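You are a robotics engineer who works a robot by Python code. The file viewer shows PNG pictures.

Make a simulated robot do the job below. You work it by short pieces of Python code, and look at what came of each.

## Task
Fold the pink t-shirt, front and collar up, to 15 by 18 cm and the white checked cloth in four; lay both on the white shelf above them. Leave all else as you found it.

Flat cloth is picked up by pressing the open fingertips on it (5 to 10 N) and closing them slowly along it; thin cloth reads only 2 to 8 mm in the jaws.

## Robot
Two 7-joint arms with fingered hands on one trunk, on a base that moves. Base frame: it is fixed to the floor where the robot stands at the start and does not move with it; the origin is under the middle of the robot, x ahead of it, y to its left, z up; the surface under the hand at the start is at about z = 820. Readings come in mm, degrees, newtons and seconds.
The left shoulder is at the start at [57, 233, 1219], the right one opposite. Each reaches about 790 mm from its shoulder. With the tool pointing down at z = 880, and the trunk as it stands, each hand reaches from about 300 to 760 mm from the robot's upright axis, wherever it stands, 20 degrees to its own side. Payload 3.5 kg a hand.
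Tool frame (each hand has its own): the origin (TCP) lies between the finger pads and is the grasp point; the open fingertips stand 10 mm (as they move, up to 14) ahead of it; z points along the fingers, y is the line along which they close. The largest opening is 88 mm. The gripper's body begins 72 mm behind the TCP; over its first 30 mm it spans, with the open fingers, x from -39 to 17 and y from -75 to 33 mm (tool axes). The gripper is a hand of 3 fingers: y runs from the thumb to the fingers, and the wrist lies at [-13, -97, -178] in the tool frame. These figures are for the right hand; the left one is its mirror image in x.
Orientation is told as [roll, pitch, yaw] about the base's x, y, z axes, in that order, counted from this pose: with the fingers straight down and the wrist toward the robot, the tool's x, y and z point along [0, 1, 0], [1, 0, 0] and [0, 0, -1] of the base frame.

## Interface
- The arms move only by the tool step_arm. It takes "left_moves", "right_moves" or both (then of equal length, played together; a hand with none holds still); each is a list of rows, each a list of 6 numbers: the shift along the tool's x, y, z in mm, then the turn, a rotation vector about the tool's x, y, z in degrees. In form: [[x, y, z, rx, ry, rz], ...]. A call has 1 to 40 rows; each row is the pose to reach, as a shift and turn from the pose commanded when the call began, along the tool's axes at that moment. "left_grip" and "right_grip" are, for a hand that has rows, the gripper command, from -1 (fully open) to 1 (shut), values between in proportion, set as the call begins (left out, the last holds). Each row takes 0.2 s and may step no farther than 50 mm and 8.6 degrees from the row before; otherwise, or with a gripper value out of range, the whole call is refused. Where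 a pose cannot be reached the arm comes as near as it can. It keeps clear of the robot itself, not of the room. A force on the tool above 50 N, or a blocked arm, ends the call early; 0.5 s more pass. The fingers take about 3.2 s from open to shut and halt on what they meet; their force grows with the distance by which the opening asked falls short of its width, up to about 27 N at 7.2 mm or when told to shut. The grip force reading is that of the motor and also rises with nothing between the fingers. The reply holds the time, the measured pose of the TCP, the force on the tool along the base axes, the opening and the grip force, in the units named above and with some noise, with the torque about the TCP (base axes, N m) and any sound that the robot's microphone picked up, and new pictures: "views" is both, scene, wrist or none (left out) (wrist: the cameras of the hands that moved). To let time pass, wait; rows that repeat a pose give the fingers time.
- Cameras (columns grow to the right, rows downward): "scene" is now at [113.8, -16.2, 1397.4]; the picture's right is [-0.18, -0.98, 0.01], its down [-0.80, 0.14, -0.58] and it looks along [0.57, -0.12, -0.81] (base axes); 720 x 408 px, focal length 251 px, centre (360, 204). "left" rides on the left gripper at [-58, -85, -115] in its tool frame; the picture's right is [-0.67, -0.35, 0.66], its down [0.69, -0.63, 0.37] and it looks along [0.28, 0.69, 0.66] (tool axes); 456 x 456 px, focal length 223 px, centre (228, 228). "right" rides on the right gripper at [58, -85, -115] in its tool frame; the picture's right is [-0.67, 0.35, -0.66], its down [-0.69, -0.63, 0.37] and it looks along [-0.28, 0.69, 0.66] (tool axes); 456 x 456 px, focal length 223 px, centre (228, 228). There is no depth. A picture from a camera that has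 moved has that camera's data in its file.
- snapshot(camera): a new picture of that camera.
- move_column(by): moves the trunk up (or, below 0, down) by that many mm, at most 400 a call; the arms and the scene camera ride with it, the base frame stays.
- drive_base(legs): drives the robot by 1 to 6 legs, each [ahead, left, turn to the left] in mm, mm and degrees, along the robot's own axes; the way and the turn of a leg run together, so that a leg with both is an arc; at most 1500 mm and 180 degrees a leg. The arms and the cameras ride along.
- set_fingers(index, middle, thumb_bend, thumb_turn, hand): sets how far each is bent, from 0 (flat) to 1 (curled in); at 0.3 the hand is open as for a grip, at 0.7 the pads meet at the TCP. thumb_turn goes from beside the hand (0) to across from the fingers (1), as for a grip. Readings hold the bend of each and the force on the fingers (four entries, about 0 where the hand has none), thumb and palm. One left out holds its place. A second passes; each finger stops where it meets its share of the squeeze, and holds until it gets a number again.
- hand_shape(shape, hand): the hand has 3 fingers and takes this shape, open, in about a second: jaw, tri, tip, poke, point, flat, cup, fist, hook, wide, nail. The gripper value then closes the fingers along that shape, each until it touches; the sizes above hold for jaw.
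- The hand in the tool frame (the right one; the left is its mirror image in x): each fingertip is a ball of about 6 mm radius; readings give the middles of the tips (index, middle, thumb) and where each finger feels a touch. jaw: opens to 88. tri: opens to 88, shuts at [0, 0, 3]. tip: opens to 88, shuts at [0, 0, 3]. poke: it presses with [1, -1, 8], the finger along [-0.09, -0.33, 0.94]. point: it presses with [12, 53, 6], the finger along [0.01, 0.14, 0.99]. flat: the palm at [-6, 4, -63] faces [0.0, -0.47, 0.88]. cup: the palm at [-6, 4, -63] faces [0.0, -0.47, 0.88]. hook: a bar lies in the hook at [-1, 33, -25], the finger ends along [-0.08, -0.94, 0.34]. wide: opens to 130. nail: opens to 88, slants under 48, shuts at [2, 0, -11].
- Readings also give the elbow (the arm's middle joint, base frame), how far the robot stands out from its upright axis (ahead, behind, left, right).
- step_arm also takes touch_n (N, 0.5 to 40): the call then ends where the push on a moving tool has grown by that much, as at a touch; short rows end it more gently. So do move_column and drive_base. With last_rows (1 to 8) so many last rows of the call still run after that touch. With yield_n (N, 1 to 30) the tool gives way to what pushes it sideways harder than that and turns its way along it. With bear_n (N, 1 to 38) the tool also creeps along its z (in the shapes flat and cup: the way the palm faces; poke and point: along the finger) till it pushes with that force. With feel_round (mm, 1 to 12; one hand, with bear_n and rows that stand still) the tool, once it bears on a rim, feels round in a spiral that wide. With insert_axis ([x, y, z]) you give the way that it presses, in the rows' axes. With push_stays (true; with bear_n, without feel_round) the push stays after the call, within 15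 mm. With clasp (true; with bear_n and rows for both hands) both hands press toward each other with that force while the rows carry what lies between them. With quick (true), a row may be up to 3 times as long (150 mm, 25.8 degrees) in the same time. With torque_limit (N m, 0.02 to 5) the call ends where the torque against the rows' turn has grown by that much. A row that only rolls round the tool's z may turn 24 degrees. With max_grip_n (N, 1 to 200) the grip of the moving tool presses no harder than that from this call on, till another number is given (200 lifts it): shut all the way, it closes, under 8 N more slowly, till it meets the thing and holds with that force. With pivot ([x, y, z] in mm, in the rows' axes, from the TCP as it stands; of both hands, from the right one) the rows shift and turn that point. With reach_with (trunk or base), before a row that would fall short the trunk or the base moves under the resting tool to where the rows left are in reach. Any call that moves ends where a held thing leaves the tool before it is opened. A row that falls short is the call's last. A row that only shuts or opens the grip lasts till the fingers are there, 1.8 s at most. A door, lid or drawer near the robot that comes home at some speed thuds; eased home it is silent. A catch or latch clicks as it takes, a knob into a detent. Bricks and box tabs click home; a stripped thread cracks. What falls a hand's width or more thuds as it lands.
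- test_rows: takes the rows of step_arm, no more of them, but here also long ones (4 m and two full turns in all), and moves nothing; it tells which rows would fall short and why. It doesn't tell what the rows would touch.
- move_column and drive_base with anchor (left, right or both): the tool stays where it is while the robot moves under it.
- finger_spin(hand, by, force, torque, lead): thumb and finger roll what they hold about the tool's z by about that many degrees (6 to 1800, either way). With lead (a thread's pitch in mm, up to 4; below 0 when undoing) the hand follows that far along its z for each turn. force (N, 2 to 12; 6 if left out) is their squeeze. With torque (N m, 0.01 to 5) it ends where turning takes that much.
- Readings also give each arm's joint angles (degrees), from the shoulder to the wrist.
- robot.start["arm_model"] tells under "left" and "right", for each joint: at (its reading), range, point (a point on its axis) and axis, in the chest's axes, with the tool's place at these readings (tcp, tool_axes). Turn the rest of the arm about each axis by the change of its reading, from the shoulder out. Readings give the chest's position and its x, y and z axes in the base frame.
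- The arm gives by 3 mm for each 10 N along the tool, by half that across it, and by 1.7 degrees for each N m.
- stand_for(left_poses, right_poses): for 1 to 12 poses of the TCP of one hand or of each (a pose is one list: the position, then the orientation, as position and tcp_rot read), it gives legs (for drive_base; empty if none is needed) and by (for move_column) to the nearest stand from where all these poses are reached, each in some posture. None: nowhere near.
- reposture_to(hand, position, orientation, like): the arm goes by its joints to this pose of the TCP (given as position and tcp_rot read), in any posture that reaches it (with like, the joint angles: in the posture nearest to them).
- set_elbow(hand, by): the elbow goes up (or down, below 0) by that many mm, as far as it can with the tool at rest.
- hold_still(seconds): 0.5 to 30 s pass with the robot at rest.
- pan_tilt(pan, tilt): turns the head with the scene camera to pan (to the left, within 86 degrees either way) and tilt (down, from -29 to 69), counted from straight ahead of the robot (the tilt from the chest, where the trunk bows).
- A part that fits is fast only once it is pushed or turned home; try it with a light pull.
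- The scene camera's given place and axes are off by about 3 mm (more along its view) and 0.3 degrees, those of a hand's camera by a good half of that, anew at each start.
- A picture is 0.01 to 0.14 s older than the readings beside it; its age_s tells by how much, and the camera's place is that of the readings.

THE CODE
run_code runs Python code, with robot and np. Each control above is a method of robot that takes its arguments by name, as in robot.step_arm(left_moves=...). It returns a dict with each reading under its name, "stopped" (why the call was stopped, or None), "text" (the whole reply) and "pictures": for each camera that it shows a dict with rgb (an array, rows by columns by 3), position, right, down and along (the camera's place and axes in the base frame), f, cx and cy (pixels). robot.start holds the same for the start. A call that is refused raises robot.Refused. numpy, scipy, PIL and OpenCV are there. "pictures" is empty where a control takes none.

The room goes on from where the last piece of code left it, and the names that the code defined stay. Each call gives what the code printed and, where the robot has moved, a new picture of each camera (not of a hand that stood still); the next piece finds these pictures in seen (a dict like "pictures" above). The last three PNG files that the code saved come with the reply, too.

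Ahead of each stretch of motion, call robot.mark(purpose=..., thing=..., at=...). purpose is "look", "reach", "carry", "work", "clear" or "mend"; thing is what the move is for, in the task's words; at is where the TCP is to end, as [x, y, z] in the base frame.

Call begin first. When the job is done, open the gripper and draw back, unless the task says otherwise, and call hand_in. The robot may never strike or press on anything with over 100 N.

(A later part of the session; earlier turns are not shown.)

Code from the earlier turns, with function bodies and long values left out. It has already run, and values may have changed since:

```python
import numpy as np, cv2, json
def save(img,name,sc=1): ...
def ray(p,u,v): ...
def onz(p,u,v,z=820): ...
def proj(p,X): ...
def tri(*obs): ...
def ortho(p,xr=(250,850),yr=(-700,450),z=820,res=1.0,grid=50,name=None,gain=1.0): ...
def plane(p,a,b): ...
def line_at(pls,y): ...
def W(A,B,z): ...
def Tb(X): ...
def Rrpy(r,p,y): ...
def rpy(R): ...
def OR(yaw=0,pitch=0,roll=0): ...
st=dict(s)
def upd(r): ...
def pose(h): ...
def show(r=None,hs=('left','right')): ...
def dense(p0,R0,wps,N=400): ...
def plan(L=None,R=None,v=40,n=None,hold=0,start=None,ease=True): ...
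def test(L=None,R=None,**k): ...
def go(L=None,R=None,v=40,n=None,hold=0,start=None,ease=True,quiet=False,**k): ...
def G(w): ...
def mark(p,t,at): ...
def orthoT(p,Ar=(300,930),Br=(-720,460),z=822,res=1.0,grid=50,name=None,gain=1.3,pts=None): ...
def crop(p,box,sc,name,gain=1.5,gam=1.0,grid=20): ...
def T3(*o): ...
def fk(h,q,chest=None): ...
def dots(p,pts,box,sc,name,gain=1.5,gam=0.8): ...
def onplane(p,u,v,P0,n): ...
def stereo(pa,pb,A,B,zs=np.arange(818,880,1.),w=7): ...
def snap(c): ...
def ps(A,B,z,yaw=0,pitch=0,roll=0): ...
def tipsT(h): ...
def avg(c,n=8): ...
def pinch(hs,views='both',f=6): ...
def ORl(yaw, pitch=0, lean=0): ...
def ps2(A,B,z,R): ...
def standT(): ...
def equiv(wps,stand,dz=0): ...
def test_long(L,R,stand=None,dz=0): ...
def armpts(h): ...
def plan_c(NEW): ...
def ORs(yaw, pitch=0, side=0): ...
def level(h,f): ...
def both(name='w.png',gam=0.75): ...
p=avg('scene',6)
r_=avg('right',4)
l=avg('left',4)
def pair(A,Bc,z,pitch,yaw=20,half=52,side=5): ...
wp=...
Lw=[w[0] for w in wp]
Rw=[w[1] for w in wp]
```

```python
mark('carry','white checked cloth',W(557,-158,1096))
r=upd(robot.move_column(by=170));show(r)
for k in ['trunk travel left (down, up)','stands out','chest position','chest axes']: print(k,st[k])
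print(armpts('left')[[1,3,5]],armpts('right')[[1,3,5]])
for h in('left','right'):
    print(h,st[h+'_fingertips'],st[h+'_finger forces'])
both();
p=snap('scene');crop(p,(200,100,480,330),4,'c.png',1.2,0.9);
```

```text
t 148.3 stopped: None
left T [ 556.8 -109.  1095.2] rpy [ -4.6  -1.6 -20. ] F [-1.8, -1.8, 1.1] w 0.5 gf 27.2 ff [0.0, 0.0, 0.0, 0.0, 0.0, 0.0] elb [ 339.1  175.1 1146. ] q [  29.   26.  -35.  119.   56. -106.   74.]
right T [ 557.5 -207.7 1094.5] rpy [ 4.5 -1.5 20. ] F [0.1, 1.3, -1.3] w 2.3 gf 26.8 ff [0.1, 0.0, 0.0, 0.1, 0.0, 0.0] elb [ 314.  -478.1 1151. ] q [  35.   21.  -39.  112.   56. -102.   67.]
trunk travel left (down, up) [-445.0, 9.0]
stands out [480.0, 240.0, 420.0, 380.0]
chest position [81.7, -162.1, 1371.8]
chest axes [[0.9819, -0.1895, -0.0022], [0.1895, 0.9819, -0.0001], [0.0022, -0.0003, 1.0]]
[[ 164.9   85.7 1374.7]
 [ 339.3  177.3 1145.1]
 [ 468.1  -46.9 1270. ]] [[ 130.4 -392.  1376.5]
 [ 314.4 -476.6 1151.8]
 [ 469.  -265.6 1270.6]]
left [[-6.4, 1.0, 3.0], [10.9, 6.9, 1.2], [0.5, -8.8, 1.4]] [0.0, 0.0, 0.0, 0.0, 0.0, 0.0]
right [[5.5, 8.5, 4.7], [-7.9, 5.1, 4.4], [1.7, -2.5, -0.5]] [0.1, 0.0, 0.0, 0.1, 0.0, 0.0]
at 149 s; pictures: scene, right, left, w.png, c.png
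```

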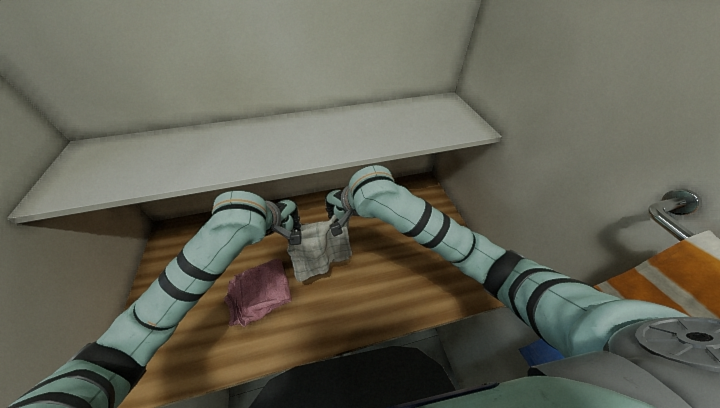

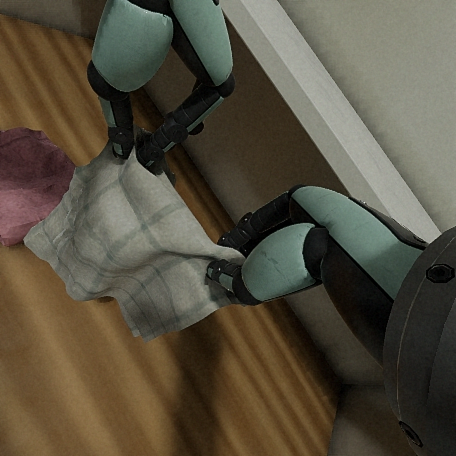

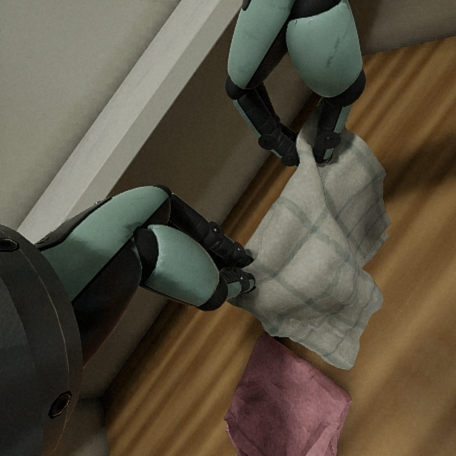

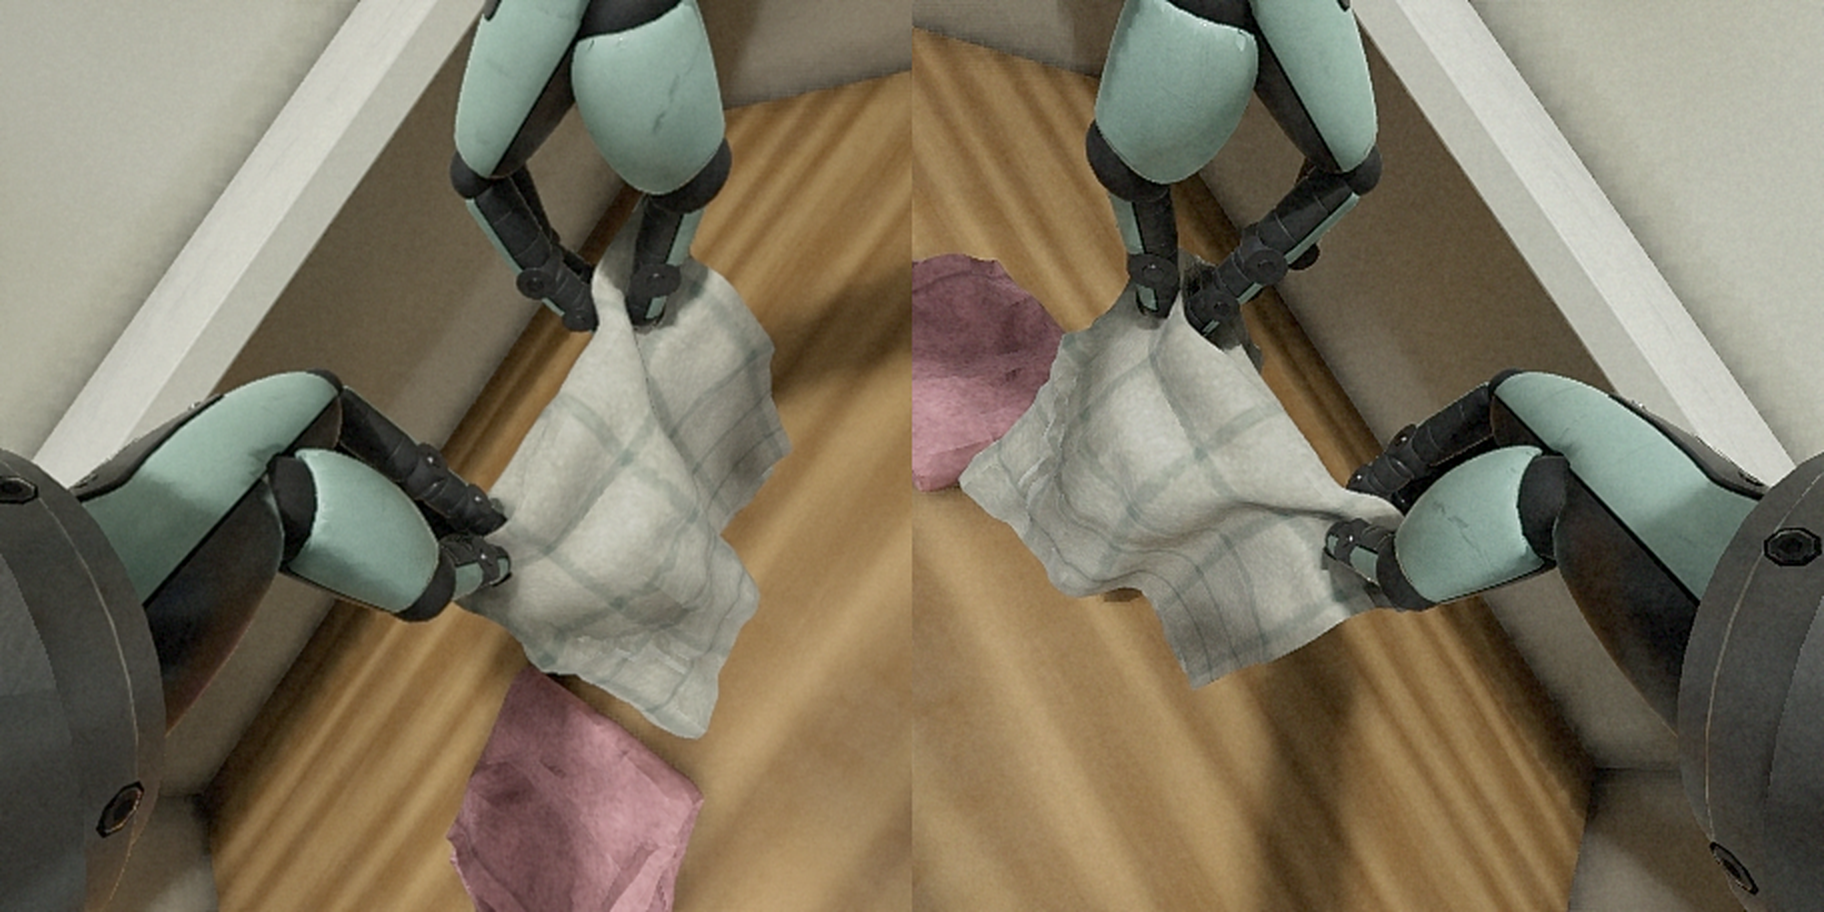

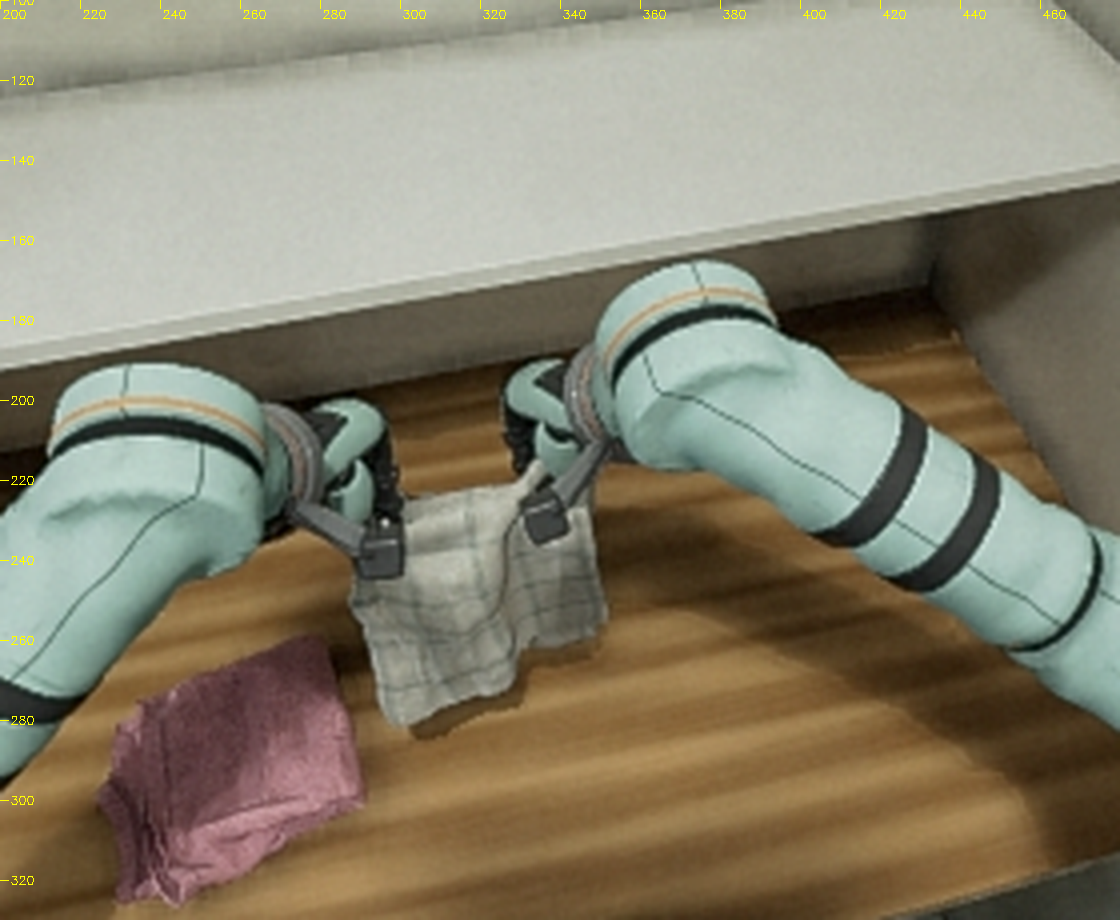

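```python
for Bc in(-180,-220):
  for A,pit,yw in[(868,-30,20),(868,-40,20),(885,-40,20),(885,-45,15),(860,-35,20)]:
    l,r_=pair(A,Bc,1196,pit,yw,50)
    wl=Tb(l[0]+l[1]@np.array([13,-97,-178]));wr=Tb(r_[0]+r_[1]@np.array([-13,-97,-178]))
    print(Bc,A,pit,yw,np.round(np.linalg.norm(wl-[165,86,1375])),np.round(np.linalg.norm(wr-[130,-392,1376])),test_long([l],[r_]).replace('\n',' | ')[:250])
```

```text
-180 868 -30 20 567.0 591.0 every row is in reach
-180 868 -40 20 558.0 582.0 every row is in reach
-180 885 -40 20 574.0 598.0 every row is in reach
-180 885 -45 15 570.0 592.0 every row is in reach
-180 860 -35 20 554.0 578.0 every row is in reach
-220 868 -30 20 578.0 587.0 every row is in reach
-220 868 -40 20 569.0 578.0 every row is in reach
-220 885 -40 20 585.0 594.0 every row is in reach
-220 885 -45 15 582.0 587.0 every row is in reach
-220 860 -35 20 565.0 573.0 every row is in reach
at 150 s; pictures: scene
```

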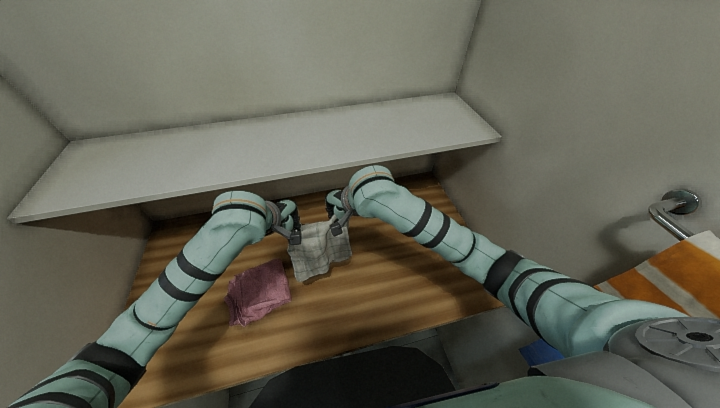

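```python
wp=[pair(565,-185,1190,-10,20,51),pair(600,-228,1255,-22,20,52),pair(665,-243,1262,-28,20,52),pair(750,-245,1240,-30,20,52),pair(820,-245,1215,-30,20,52),pair(868,-245,1202,-30,20,52)]
Lw=[w[0] for w in wp];Rw=[w[1] for w in wp]
r=test(Lw,Rw,v=28)
if 'every row' in r['text']:
    mark('carry','white checked cloth',W(868,-245,1202))
    r=go(Lw,Rw,v=28,views='both')
    for h in('left','right'): print(h,tipsT(h))
    both();
    p=avg('scene',4);orthoT(p,(620,940),(-450,-50),z=1185,res=0.45,name='o.png',gain=1.1);
```

```text
every row is in reach
left fingertips at the last pose, as now bent (base frame): [[839.0, -298.0, 1201.0], [850.0, -285.0, 1205.0], [834.0, -288.0, 1197.0]]
right fingertips at the last pose, as now bent (base frame): [[835.0, -389.0, 1204.0], [836.0, -402.0, 1201.0], [825.0, -394.0, 1202.0]]
t 153.7 stopped: None
left T [ 868.6 -195.2 1204.1] rpy [ -5.6 -31.4 -17.3] F [-0.3, -1.0, 2.4] w 0.5 gf 27.1 ff [0.1, 0.1, 0.0, 0.1, 0.0, 0.0] elb [ 462.8   37.4 1304. ] q [ 72.  13. -42.  39.  34. -33.  45.]
right T [ 869.5 -298.  1203.6] rpy [  5.7 -31.4  17.1] F [-0.8, 2.2, -0.5] w 2.3 gf 27.2 ff [0.1, 0.0, 0.1, 0.0, 0.0, 0.1] elb [ 424.9 -427.  1295. ] q [ 68.  17. -25.  37.  65. -34.  -4.]
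left [[ 868.6 -202.1 1202.6]
 [ 878.5 -187.  1205.8]
 [ 862.2 -192.8 1198.3]]
right [[ 876.8 -289.6 1204.5]
 [ 878.2 -302.  1201.8]
 [ 866.7 -297.2 1202.9]]
at 154 s; pictures: scene, right, left, w.png, o.png
```

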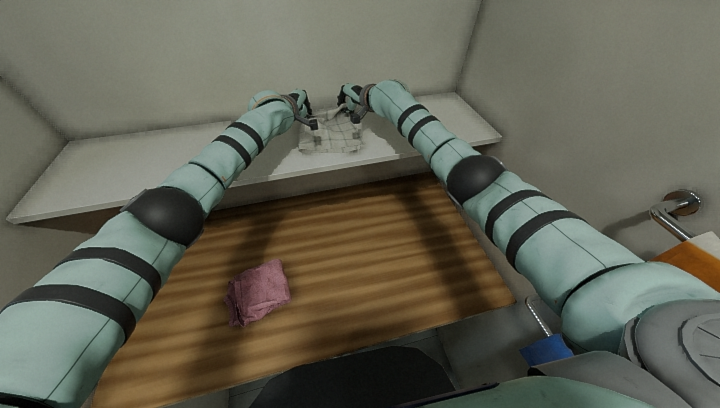

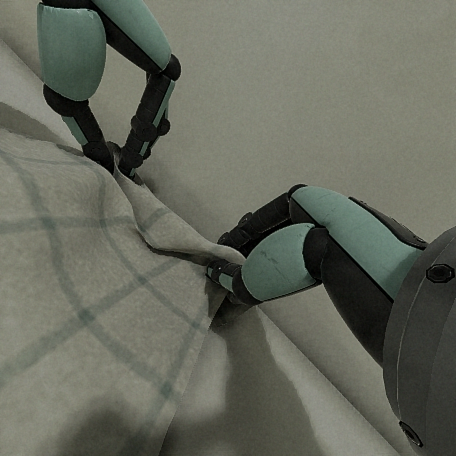

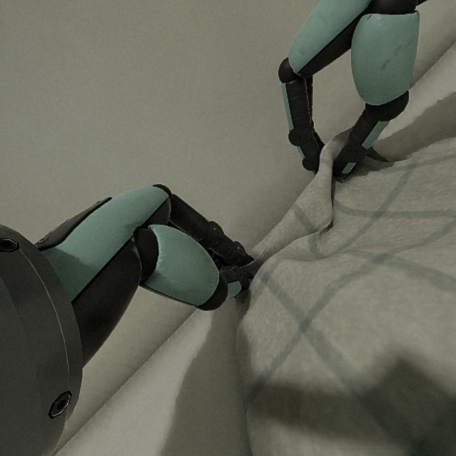

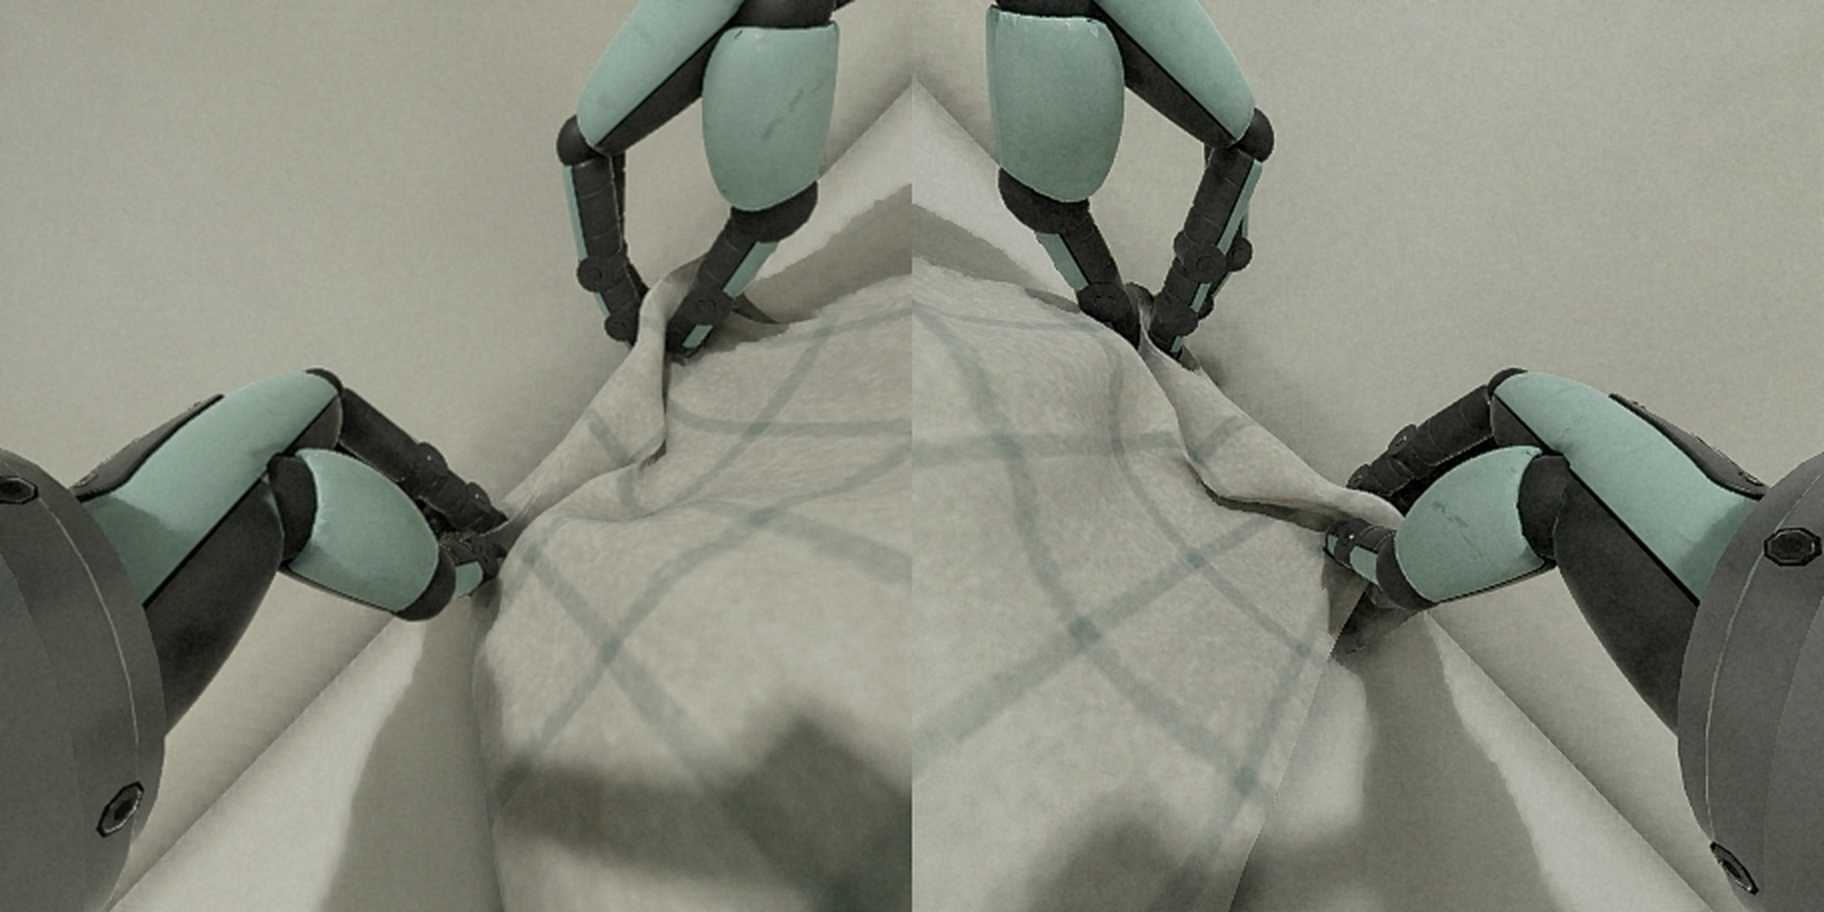

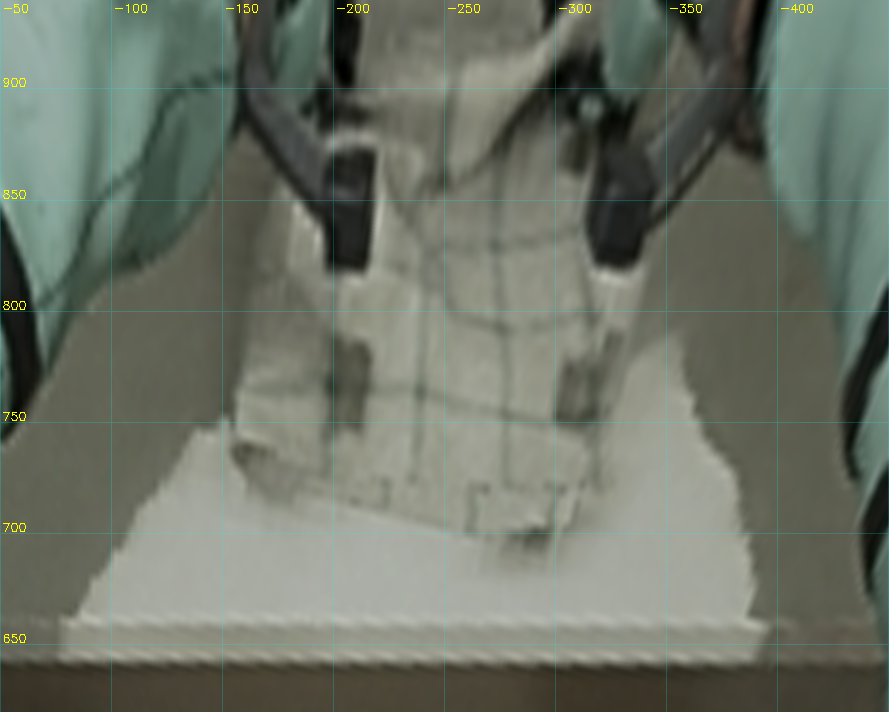

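```python
l=avg('left',3);r_=avg('right',3)
for u,v in[(55,454),(197,310),(420,85)]: print(Tb(onz(l,u,v,1180)))
for u,v in[(400,454),(257,307),(40,85)]: print(Tb(onz(r_,u,v,1180)))
p=avg('scene',8);crop(p,(280,70,390,175),9,'c.png',1.2,1.2);
```

```text
[ 937.5   46.2 1180. ]
[ 931.9 -138.6 1180. ]
[ 920.1 -456.5 1180. ]
[ 934.5 -535.4 1180. ]
[ 933.1 -352.4 1180. ]
[ 928.5  -34.3 1180. ]
at 154 s; pictures: c.png
```

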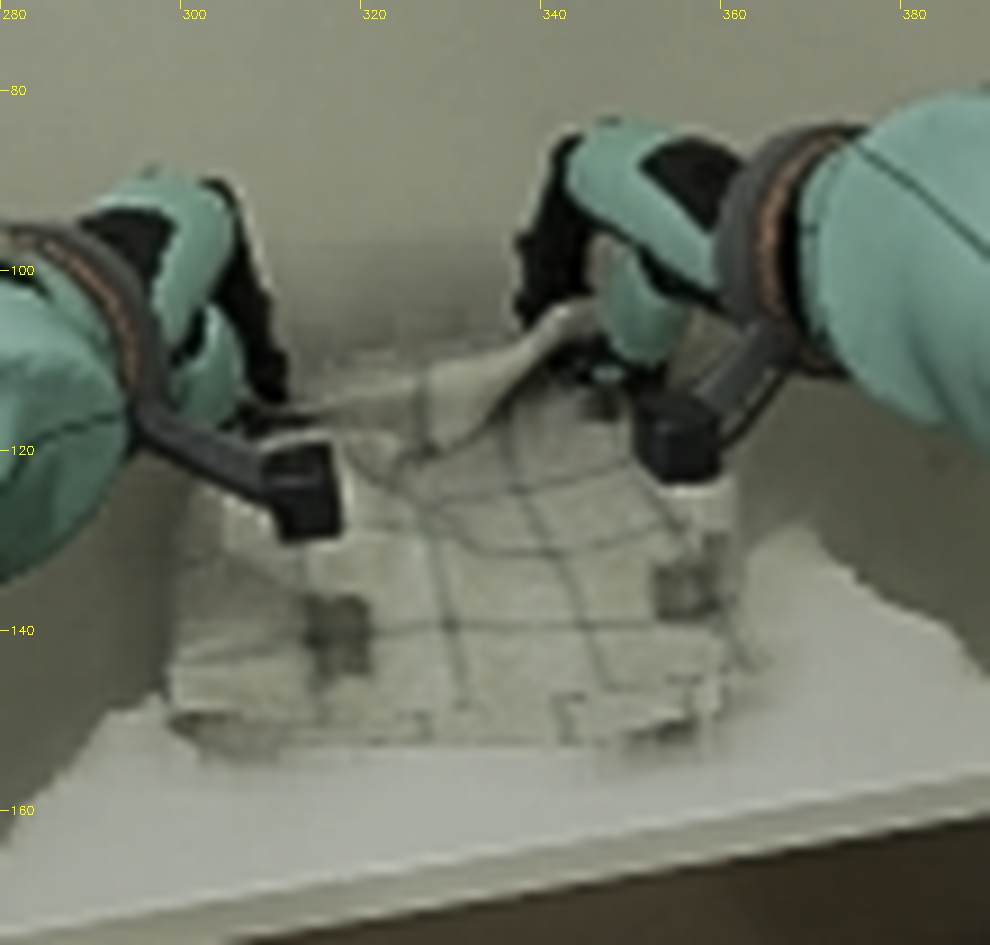

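```python
mark('clear','white checked cloth',W(880,-245,1260))
w=[pair(870,-245,1197,-30,20,52)]
r=go([x[0] for x in w],[x[1] for x in w],n=3,hold=2,left_grip=G(24),right_grip=G(24),views='none')
for h in('left','right'): print(h,tipsT(h))
w=[pair(884,-245,1199,-31,20,52),pair(892,-245,1210,-33,20,52),pair(886,-245,1240,-34,20,54),pair(830,-245,1290,-25,20,70)]
Lw=[x[0] for x in w];Rw=[x[1] for x in w]
r=test(Lw,Rw,v=18)
if 'every row' in r['text']:
    r=go(Lw,Rw,v=18,views='both')
    both();
    p=avg('scene',6);orthoT(p,(620,940),(-450,-50),z=1185,res=0.45,name='o.png',gain=1.1);
```

```text
t 155.1 stopped: None
left T [ 870.1 -190.9 1197.9] rpy [ -5.5 -31.5 -17.2] F [-0.9, 2.4, 4.8] w 26.5 gf 9.3 ff [0.1, 0.0, 0.1, 0.1, 0.1, 0.0] elb [ 461.9   36.3 1304. ] q [ 72.  12. -43.  38.  34. -32.  44.]
right T [ 870.  -297.7 1199.1] rpy [  5.4 -32.   17.2] F [1.4, -0.3, 5.3] w 26.0 gf 0.1 ff [0.1, 0.0, 0.0, 0.0, 0.0, 0.0] elb [ 424.5 -424.  1293. ] q [ 68.  16. -25.  36.  65. -32.  -6.]
left [[ 883.3 -200.5 1204.8]
 [ 889.4 -187.8 1203.3]
 [ 859.3 -188.2 1190.5]]
right [[ 884.1 -286.9 1206.6]
 [ 888.9 -301.2 1205.8]
 [ 857.1 -301.8 1189.6]]
right hand would fall short: row 2 (row 2: the arm is stretched; short by 7.0 mm and 1.0 degrees; another posture of the arm reaches the last pose; with reach_with the robot looks for a place from which the rows are in reach)
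left fingertips at the last pose, as now bent (base frame): [[815.0, -280.0, 1293.0], [822.0, -268.0, 1292.0], [792.0, -265.0, 1281.0]]
right fingertips at the last pose, as now bent (base frame): [[803.0, -399.0, 1293.0], [806.0, -413.0, 1292.0], [773.0, -410.0, 1279.0]]
at 155 s; pictures: scene, right, left
```

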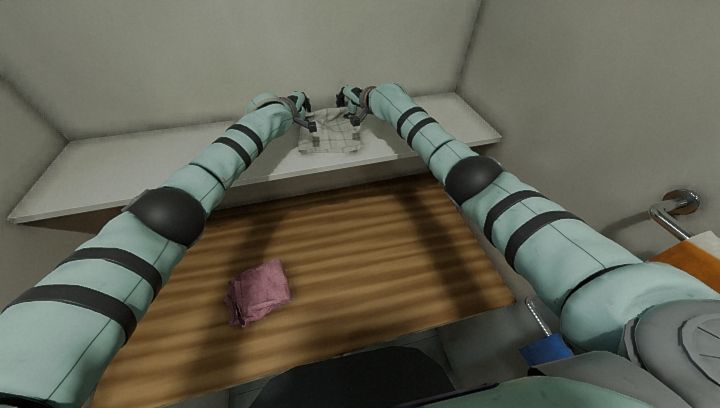

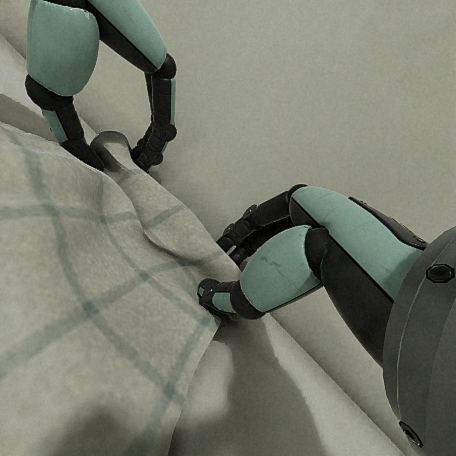

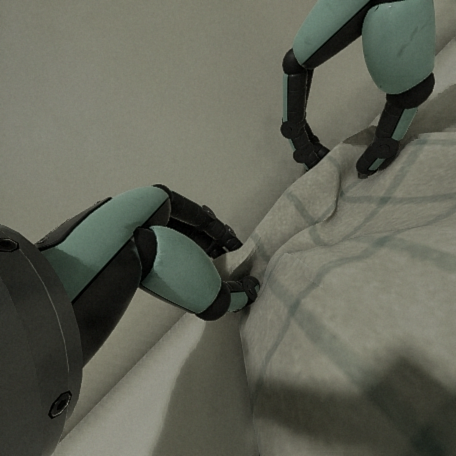

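```python
w=[pair(878,-245,1205,-35,20,53),pair(885,-245,1219,-40,20,53),pair(875,-245,1250,-38,20,56),pair(790,-235,1305,-22,20,85)]
Lw=[x[0] for x in w];Rw=[x[1] for x in w]
r=test(Lw,Rw,v=22)
if 'every row' in r['text']:
    r=go(Lw,Rw,v=22,views='both')
    both();
    p=avg('scene',6);orthoT(p,(620,940),(-450,-50),z=1185,res=0.45,name='o.png',gain=1.1);
```

```text
every row is in reach
left fingertips at the last pose, as now bent (base frame): [[775.0, -249.0, 1306.0], [783.0, -238.0, 1306.0], [760.0, -238.0, 1300.0]]
right fingertips at the last pose, as now bent (base frame): [[763.0, -399.0, 1307.0], [766.0, -413.0, 1306.0], [732.0, -410.0, 1294.0]]
t 157.2 stopped: stopped in row 7 (left hand): the held thing left the tool; the commanded pose is now the measured one
left T [ 841.3 -175.3 1282.3] rpy [ -5.4 -31.6 -16.9] F [0.9, 0.1, 1.2] w 25.3 gf 0.1 ff [0.1, 0.1, 0.0, 0.0, 0.0, 0.0] elb [ 468.2   86.4 1313. ] q [ 71.  22. -40.  61.  40. -52.  52.]
right T [ 841.2 -309.4 1281.9] rpy [  5.6 -31.2  16.9] F [0.0, -0.9, -0.8] w 26.2 gf 0.2 ff [0.0, 0.1, 0.0, 0.1, 0.0, 0.0] elb [ 417.1 -464.1 1295. ] q [ 66.  24. -22.  58.  59. -51.  17.]
at 157 s; pictures: scene, right, left, w.png, o.png
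```

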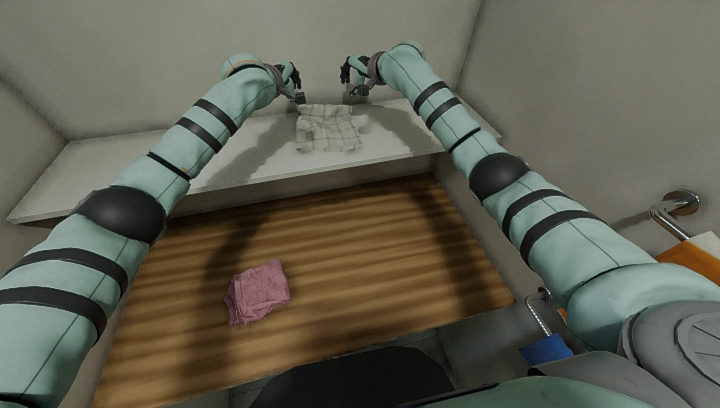

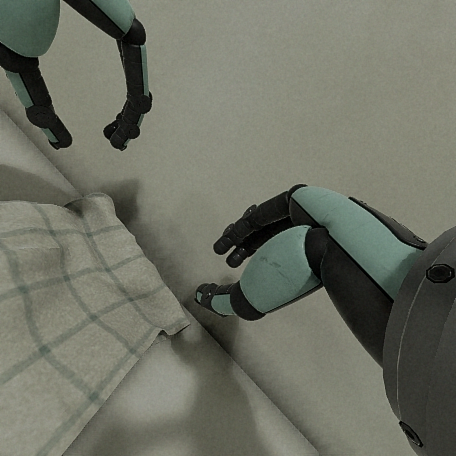

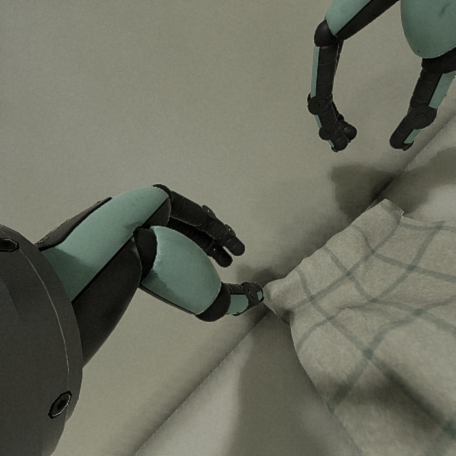

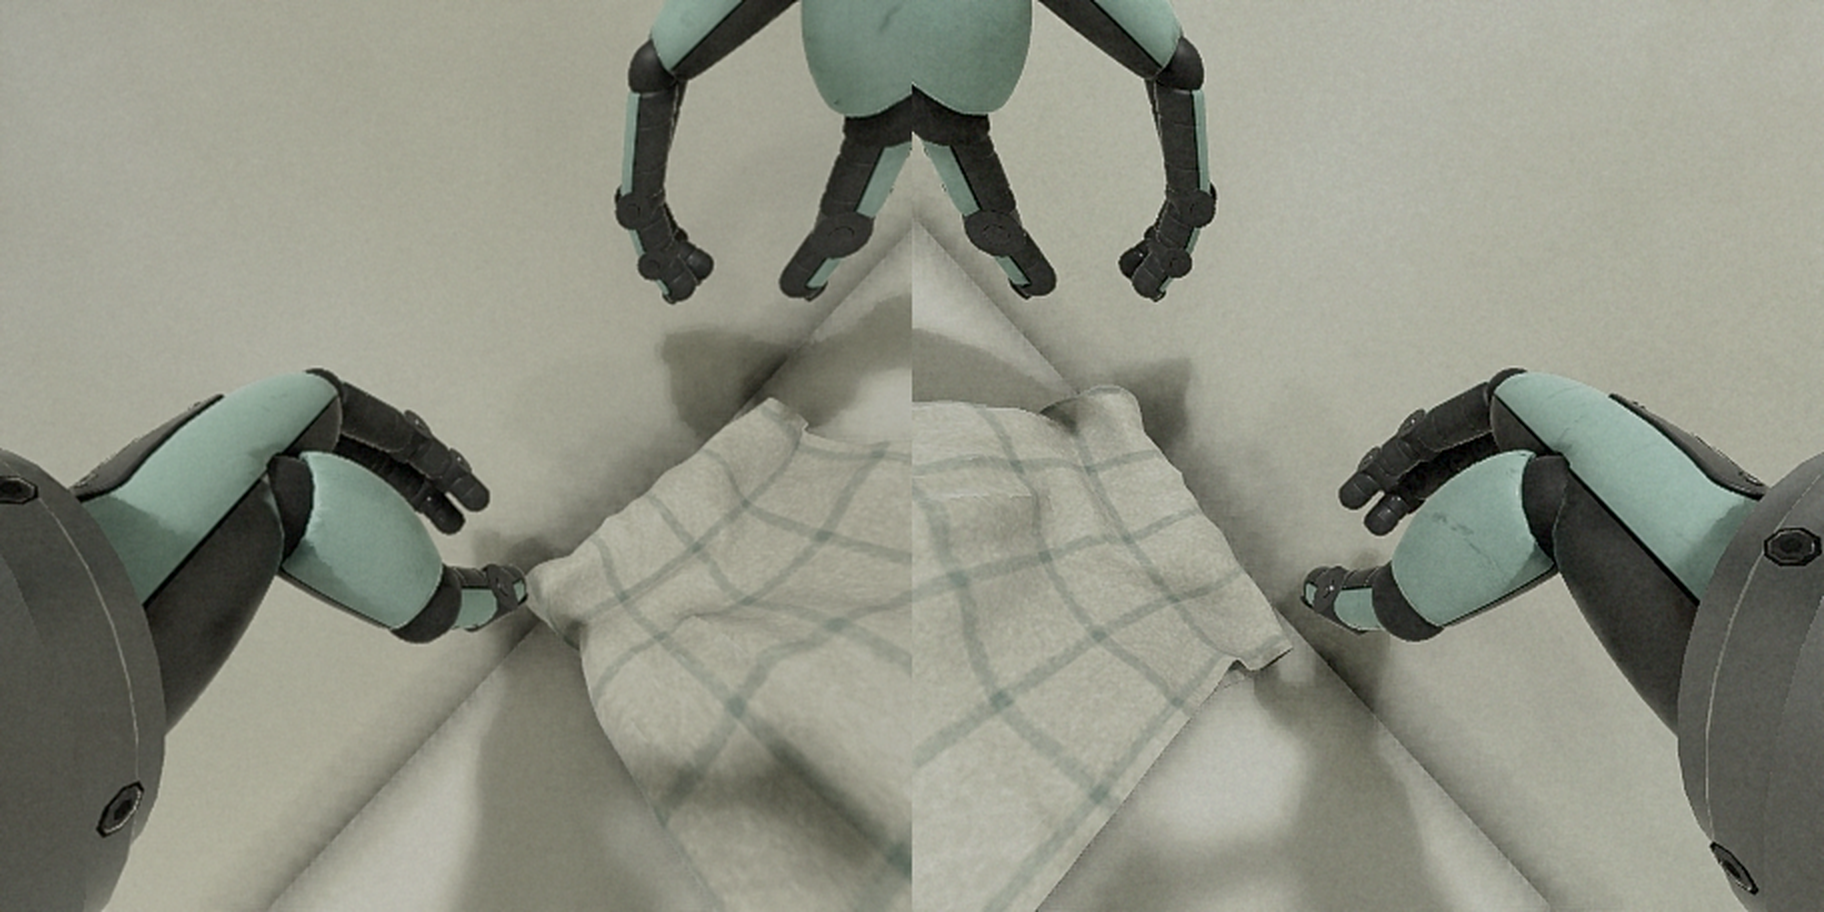

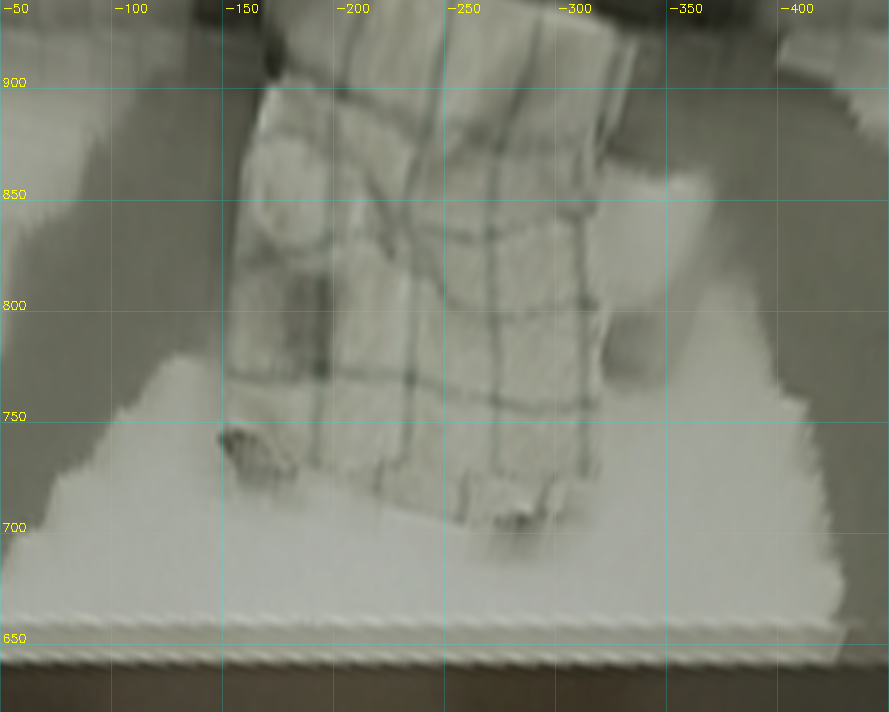

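```python
l=avg('left',6);r_=avg('right',6);p=avg('scene',8)
CL=(l,r_,p)
crop(l,(236,176,456,456),4,'l.png',1.35,1.4);crop(r_,(0,176,220,456),4,'r.png',1.35,1.4);crop(p,(280,85,380,170),10,'c.png',1.3,1.5,10);
```

```text
at 157 s; pictures: l.png, r.png, c.png
```

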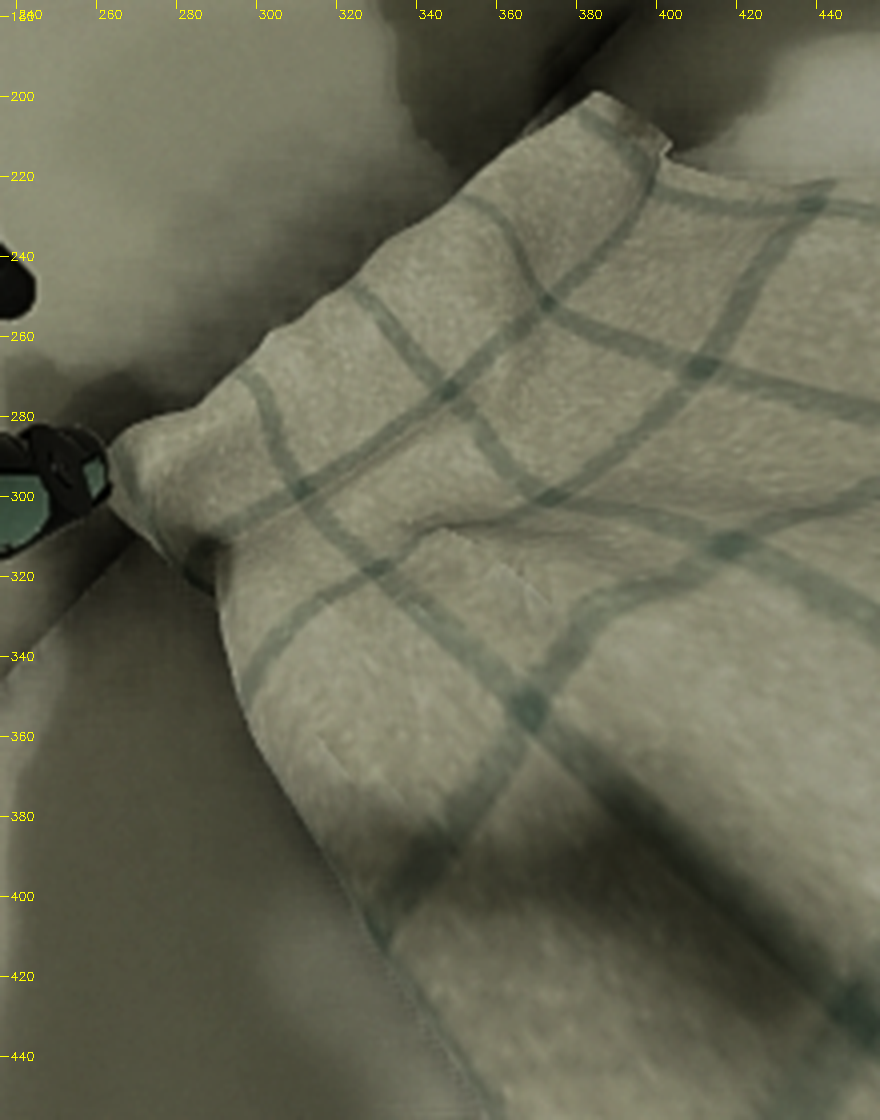

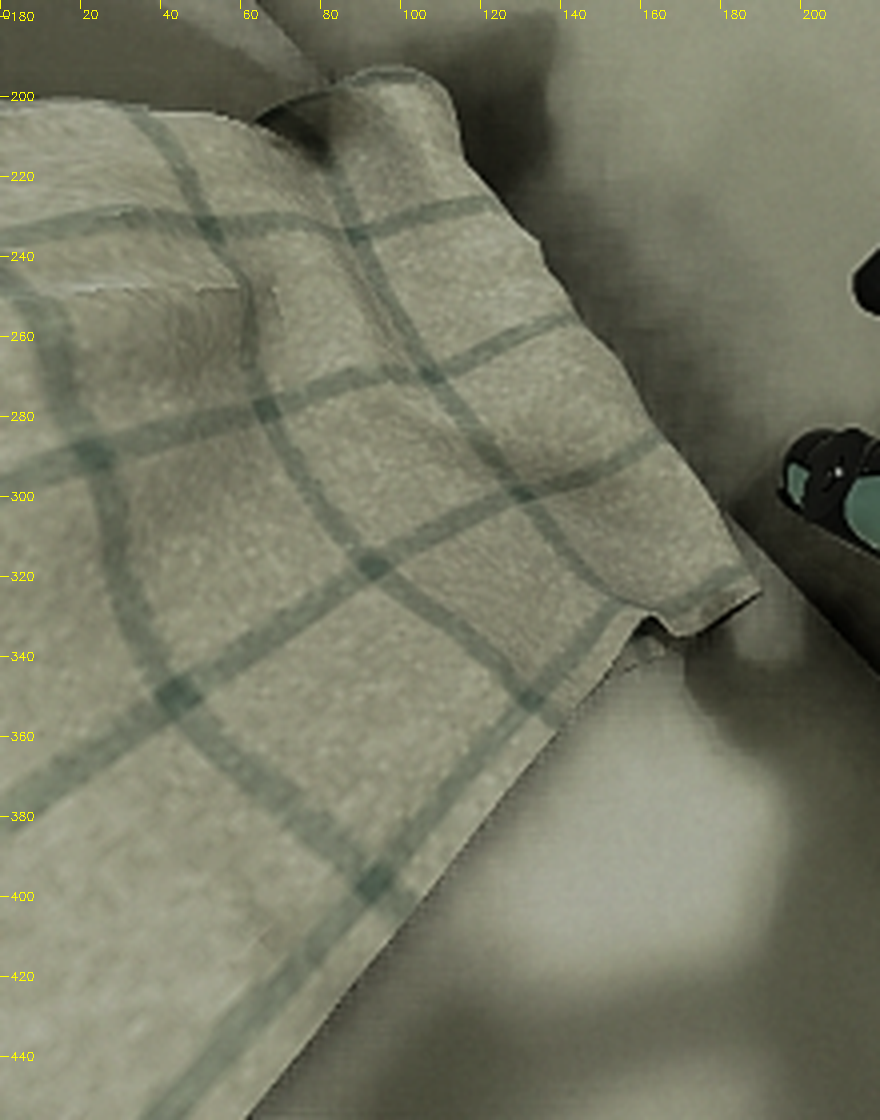

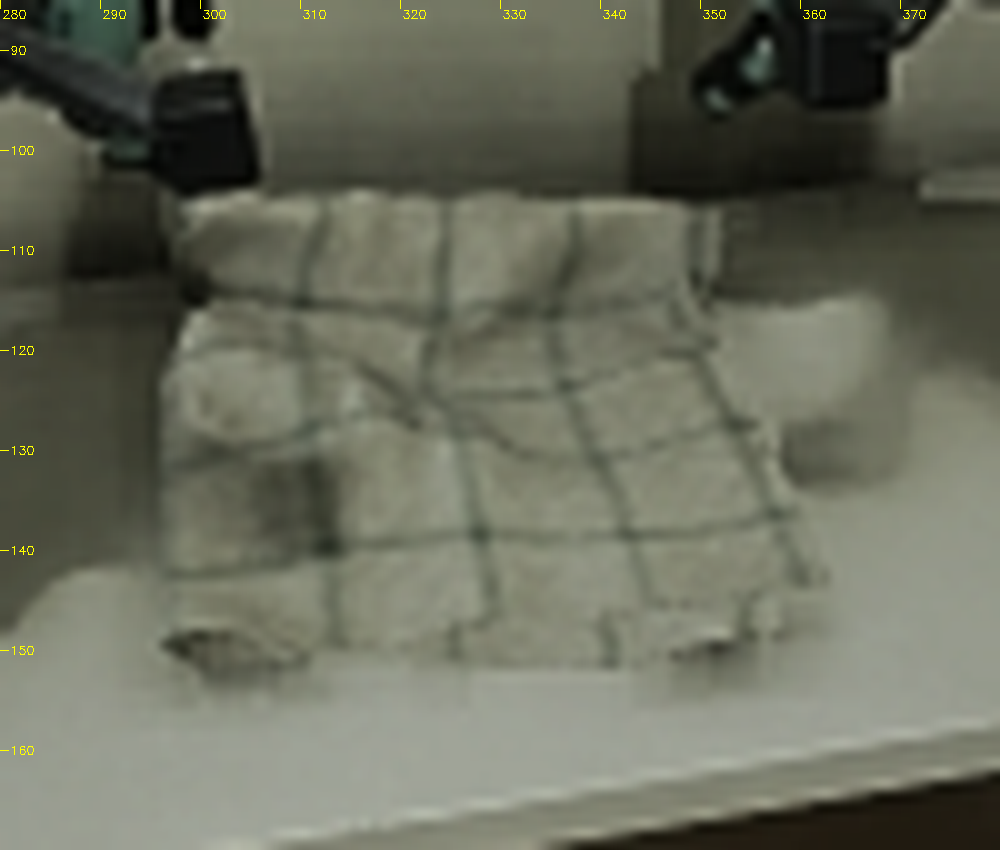

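```python
def L_(x,y): return (l,236+x/4,176+y/4)
def R_(x,y): return (r_,x/4,176+y/4)
def S_(x,y): return (p,280+x/10,85+y/10)
for nm,o in dict(
 r1c1=(L_(302,490),R_(357,236),S_(303,303)),r1c2=(L_(450,390),R_(430,375),S_(440,320)),r1c3=(L_(549,303),R_(522,492),S_(553,312)),
 r2c1=(L_(378,568),R_(208,228)),r2c2=(L_(552,497),R_(268,408)),r2c3=(L_(703,368),R_(373,567),S_(567,387)),r2c4=(L_(812,205),R_(530,700),S_(697,352)),
 r3c1=(L_(530,712),S_(310,428)),r3c2=(L_(727,545),R_(92,455)),r3c3=(R_(178,697),S_(597,462)),r3c4=(R_(373,882),S_(735,428)),
 r4c1=(L_(852,1015),S_(327,548)),
 top1=(L_(240,372),R_(492,203),S_(325,203)),top2=(L_(353,283),R_(575,318),S_(446,198)),top3=(L_(462,197),R_(660,436),S_(577,205)),top4=(L_(597,92),R_(760,593))).items():
    print(nm,*T3(*o))
```

```text
r1c1 [ 877.  -202.7 1196.9] [1.0, 0.7, 0.4]
r1c2 [ 869.2 -241.3 1191.7] [0.9, 1.2, 1.1]
r1c3 [ 872.  -274.6 1186.5] [1.2, 1.0, 0.4]
r2c1 [ 840.6 -198.4 1202. ] [0.9, 0.9]
r2c2 [ 838.3 -232.3 1185.9] [1.1, 1.1]
r2c3 [ 833.9 -270.4 1184.8] [1.3, 0.7, 0.7]
r2c4 [ 835.1 -309.2 1189.7] [1.0, 0.8, 0.3]
r3c1 [ 798.8 -195.4 1205.5] [0.5, 0.5]
r3c2 [ 801.2 -234.5 1196.5] [0.8, 0.8]
r3c3 [ 797.6 -271.5 1183.9] [0.6, 0.6]
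r3c4 [ 799.2 -311.5 1186.9] [0.4, 0.4]
r4c1 [ 762.8 -193.1 1192.6] [0.6, 0.6]
top1 [ 896.6 -214.3 1216.6] [0.4, 0.9, 0.5]
top2 [ 895.1 -250.  1212.8] [1.5, 0.7, 1.2]
top3 [ 894.7 -286.8 1206.8] [1.2, 1.3, 0.5]
top4 [ 892.2 -331.3 1200. ] [0.5, 0.5]
at 157 s; pictures: none, as the robot has not moved
```

```python
Lw=[(W(815,-170,1235),OR(-12,-19))];Rw=[(W(815,-305,1235),OR(12,-19))]
r=test(Lw,Rw,v=25)
print(test_long([(W(822,-170,1148),OR(-12,-19))],[(W(822,-305,1148),OR(12,-19))]))
if 'every row' in r['text']:
    mark('reach','white checked cloth',W(815,-238,1235))
    r=go(Lw,Rw,v=25,views='none')
    try:
        r=upd(robot.hand_shape(shape='flat',hand='both'))
    except robot.Refused as e:
        print(e)
        r=upd(robot.hand_shape(shape='flat',hand='left'));r=upd(robot.hand_shape(shape='flat',hand='right'))
    show(r)
    for h in('left','right'): print(h,st[h+'_fingertips'],tipsT(h))
```

```text
every row is in reach
left fingertips at the last pose, as now bent (base frame): [[805.0, -272.0, 1238.0], [810.0, -259.0, 1238.0], [774.0, -256.0, 1227.0]]
right fingertips at the last pose, as now bent (base frame): [[792.0, -389.0, 1238.0], [793.0, -403.0, 1238.0], [756.0, -398.0, 1226.0]]
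every row is in reach
t 159.3 stopped: None
left T [ 814.6 -169.4 1235.2] rpy [  0.1 -19.3 -12.2] F [2.3, 1.7, 0.9] w 25.8 gf 0.0 ff [0.0, 0.0, 0.0, 0.0, 0.0, 0.0] elb [ 465.    69.9 1305. ] q [ 71.  18. -40.  62.  43. -72.  61.]
right T [ 815.2 -305.2 1234.8] rpy [  0.1 -18.9  12. ] F [-1.1, 0.6, -0.3] w 26.2 gf 0.0 ff [0.0, 0.0, 0.1, 0.1, 0.0, 0.0] elb [ 416.  -454.2 1284. ] q [ 64.  21. -26.  62.  50. -68.  36.]
no such shape or hand
t 161.1 stopped: None
left T [ 814.8 -169.3 1235.1] rpy [  0.1 -19.2 -12.2] F [2.3, 1.7, 1.0] w 0.0 gf 0.0 ff [0.0, 0.1, 0.1, 0.1, 0.1, 0.0] elb [ 465.2   68.9 1306. ] q [ 71.  18. -40.  62.  43. -72.  61.]
right T [ 815.2 -305.1 1234.9] rpy [  0.1 -18.9  12. ] F [-1.1, 0.6, -0.4] w 80.5 gf 0.1 ff [0.0, 0.0, 0.1, 0.0, 0.0, 0.1] elb [ 416.  -454.2 1284. ] q [ 64.  21. -26.  62.  50. -68.  36.]
left [[-10.2, 81.0, -20.5], [9.0, 88.9, -16.5], [-35.1, 46.6, -40.1]] [[ 880.8 -194.  1281.1]
 [ 893.4 -177.1 1279.9]
 [ 837.5 -210.2 1288.2]]
right [[9.8, 77.5, -17.9], [-9.1, 86.4, -12.4], [40.3, 44.8, -38.4]] [[ 879.2 -281.5 1277. ]
 [ 893.1 -297.9 1274.6]
 [ 836.1 -259.6 1285.8]]
at 161 s; pictures: scene, right, left
```

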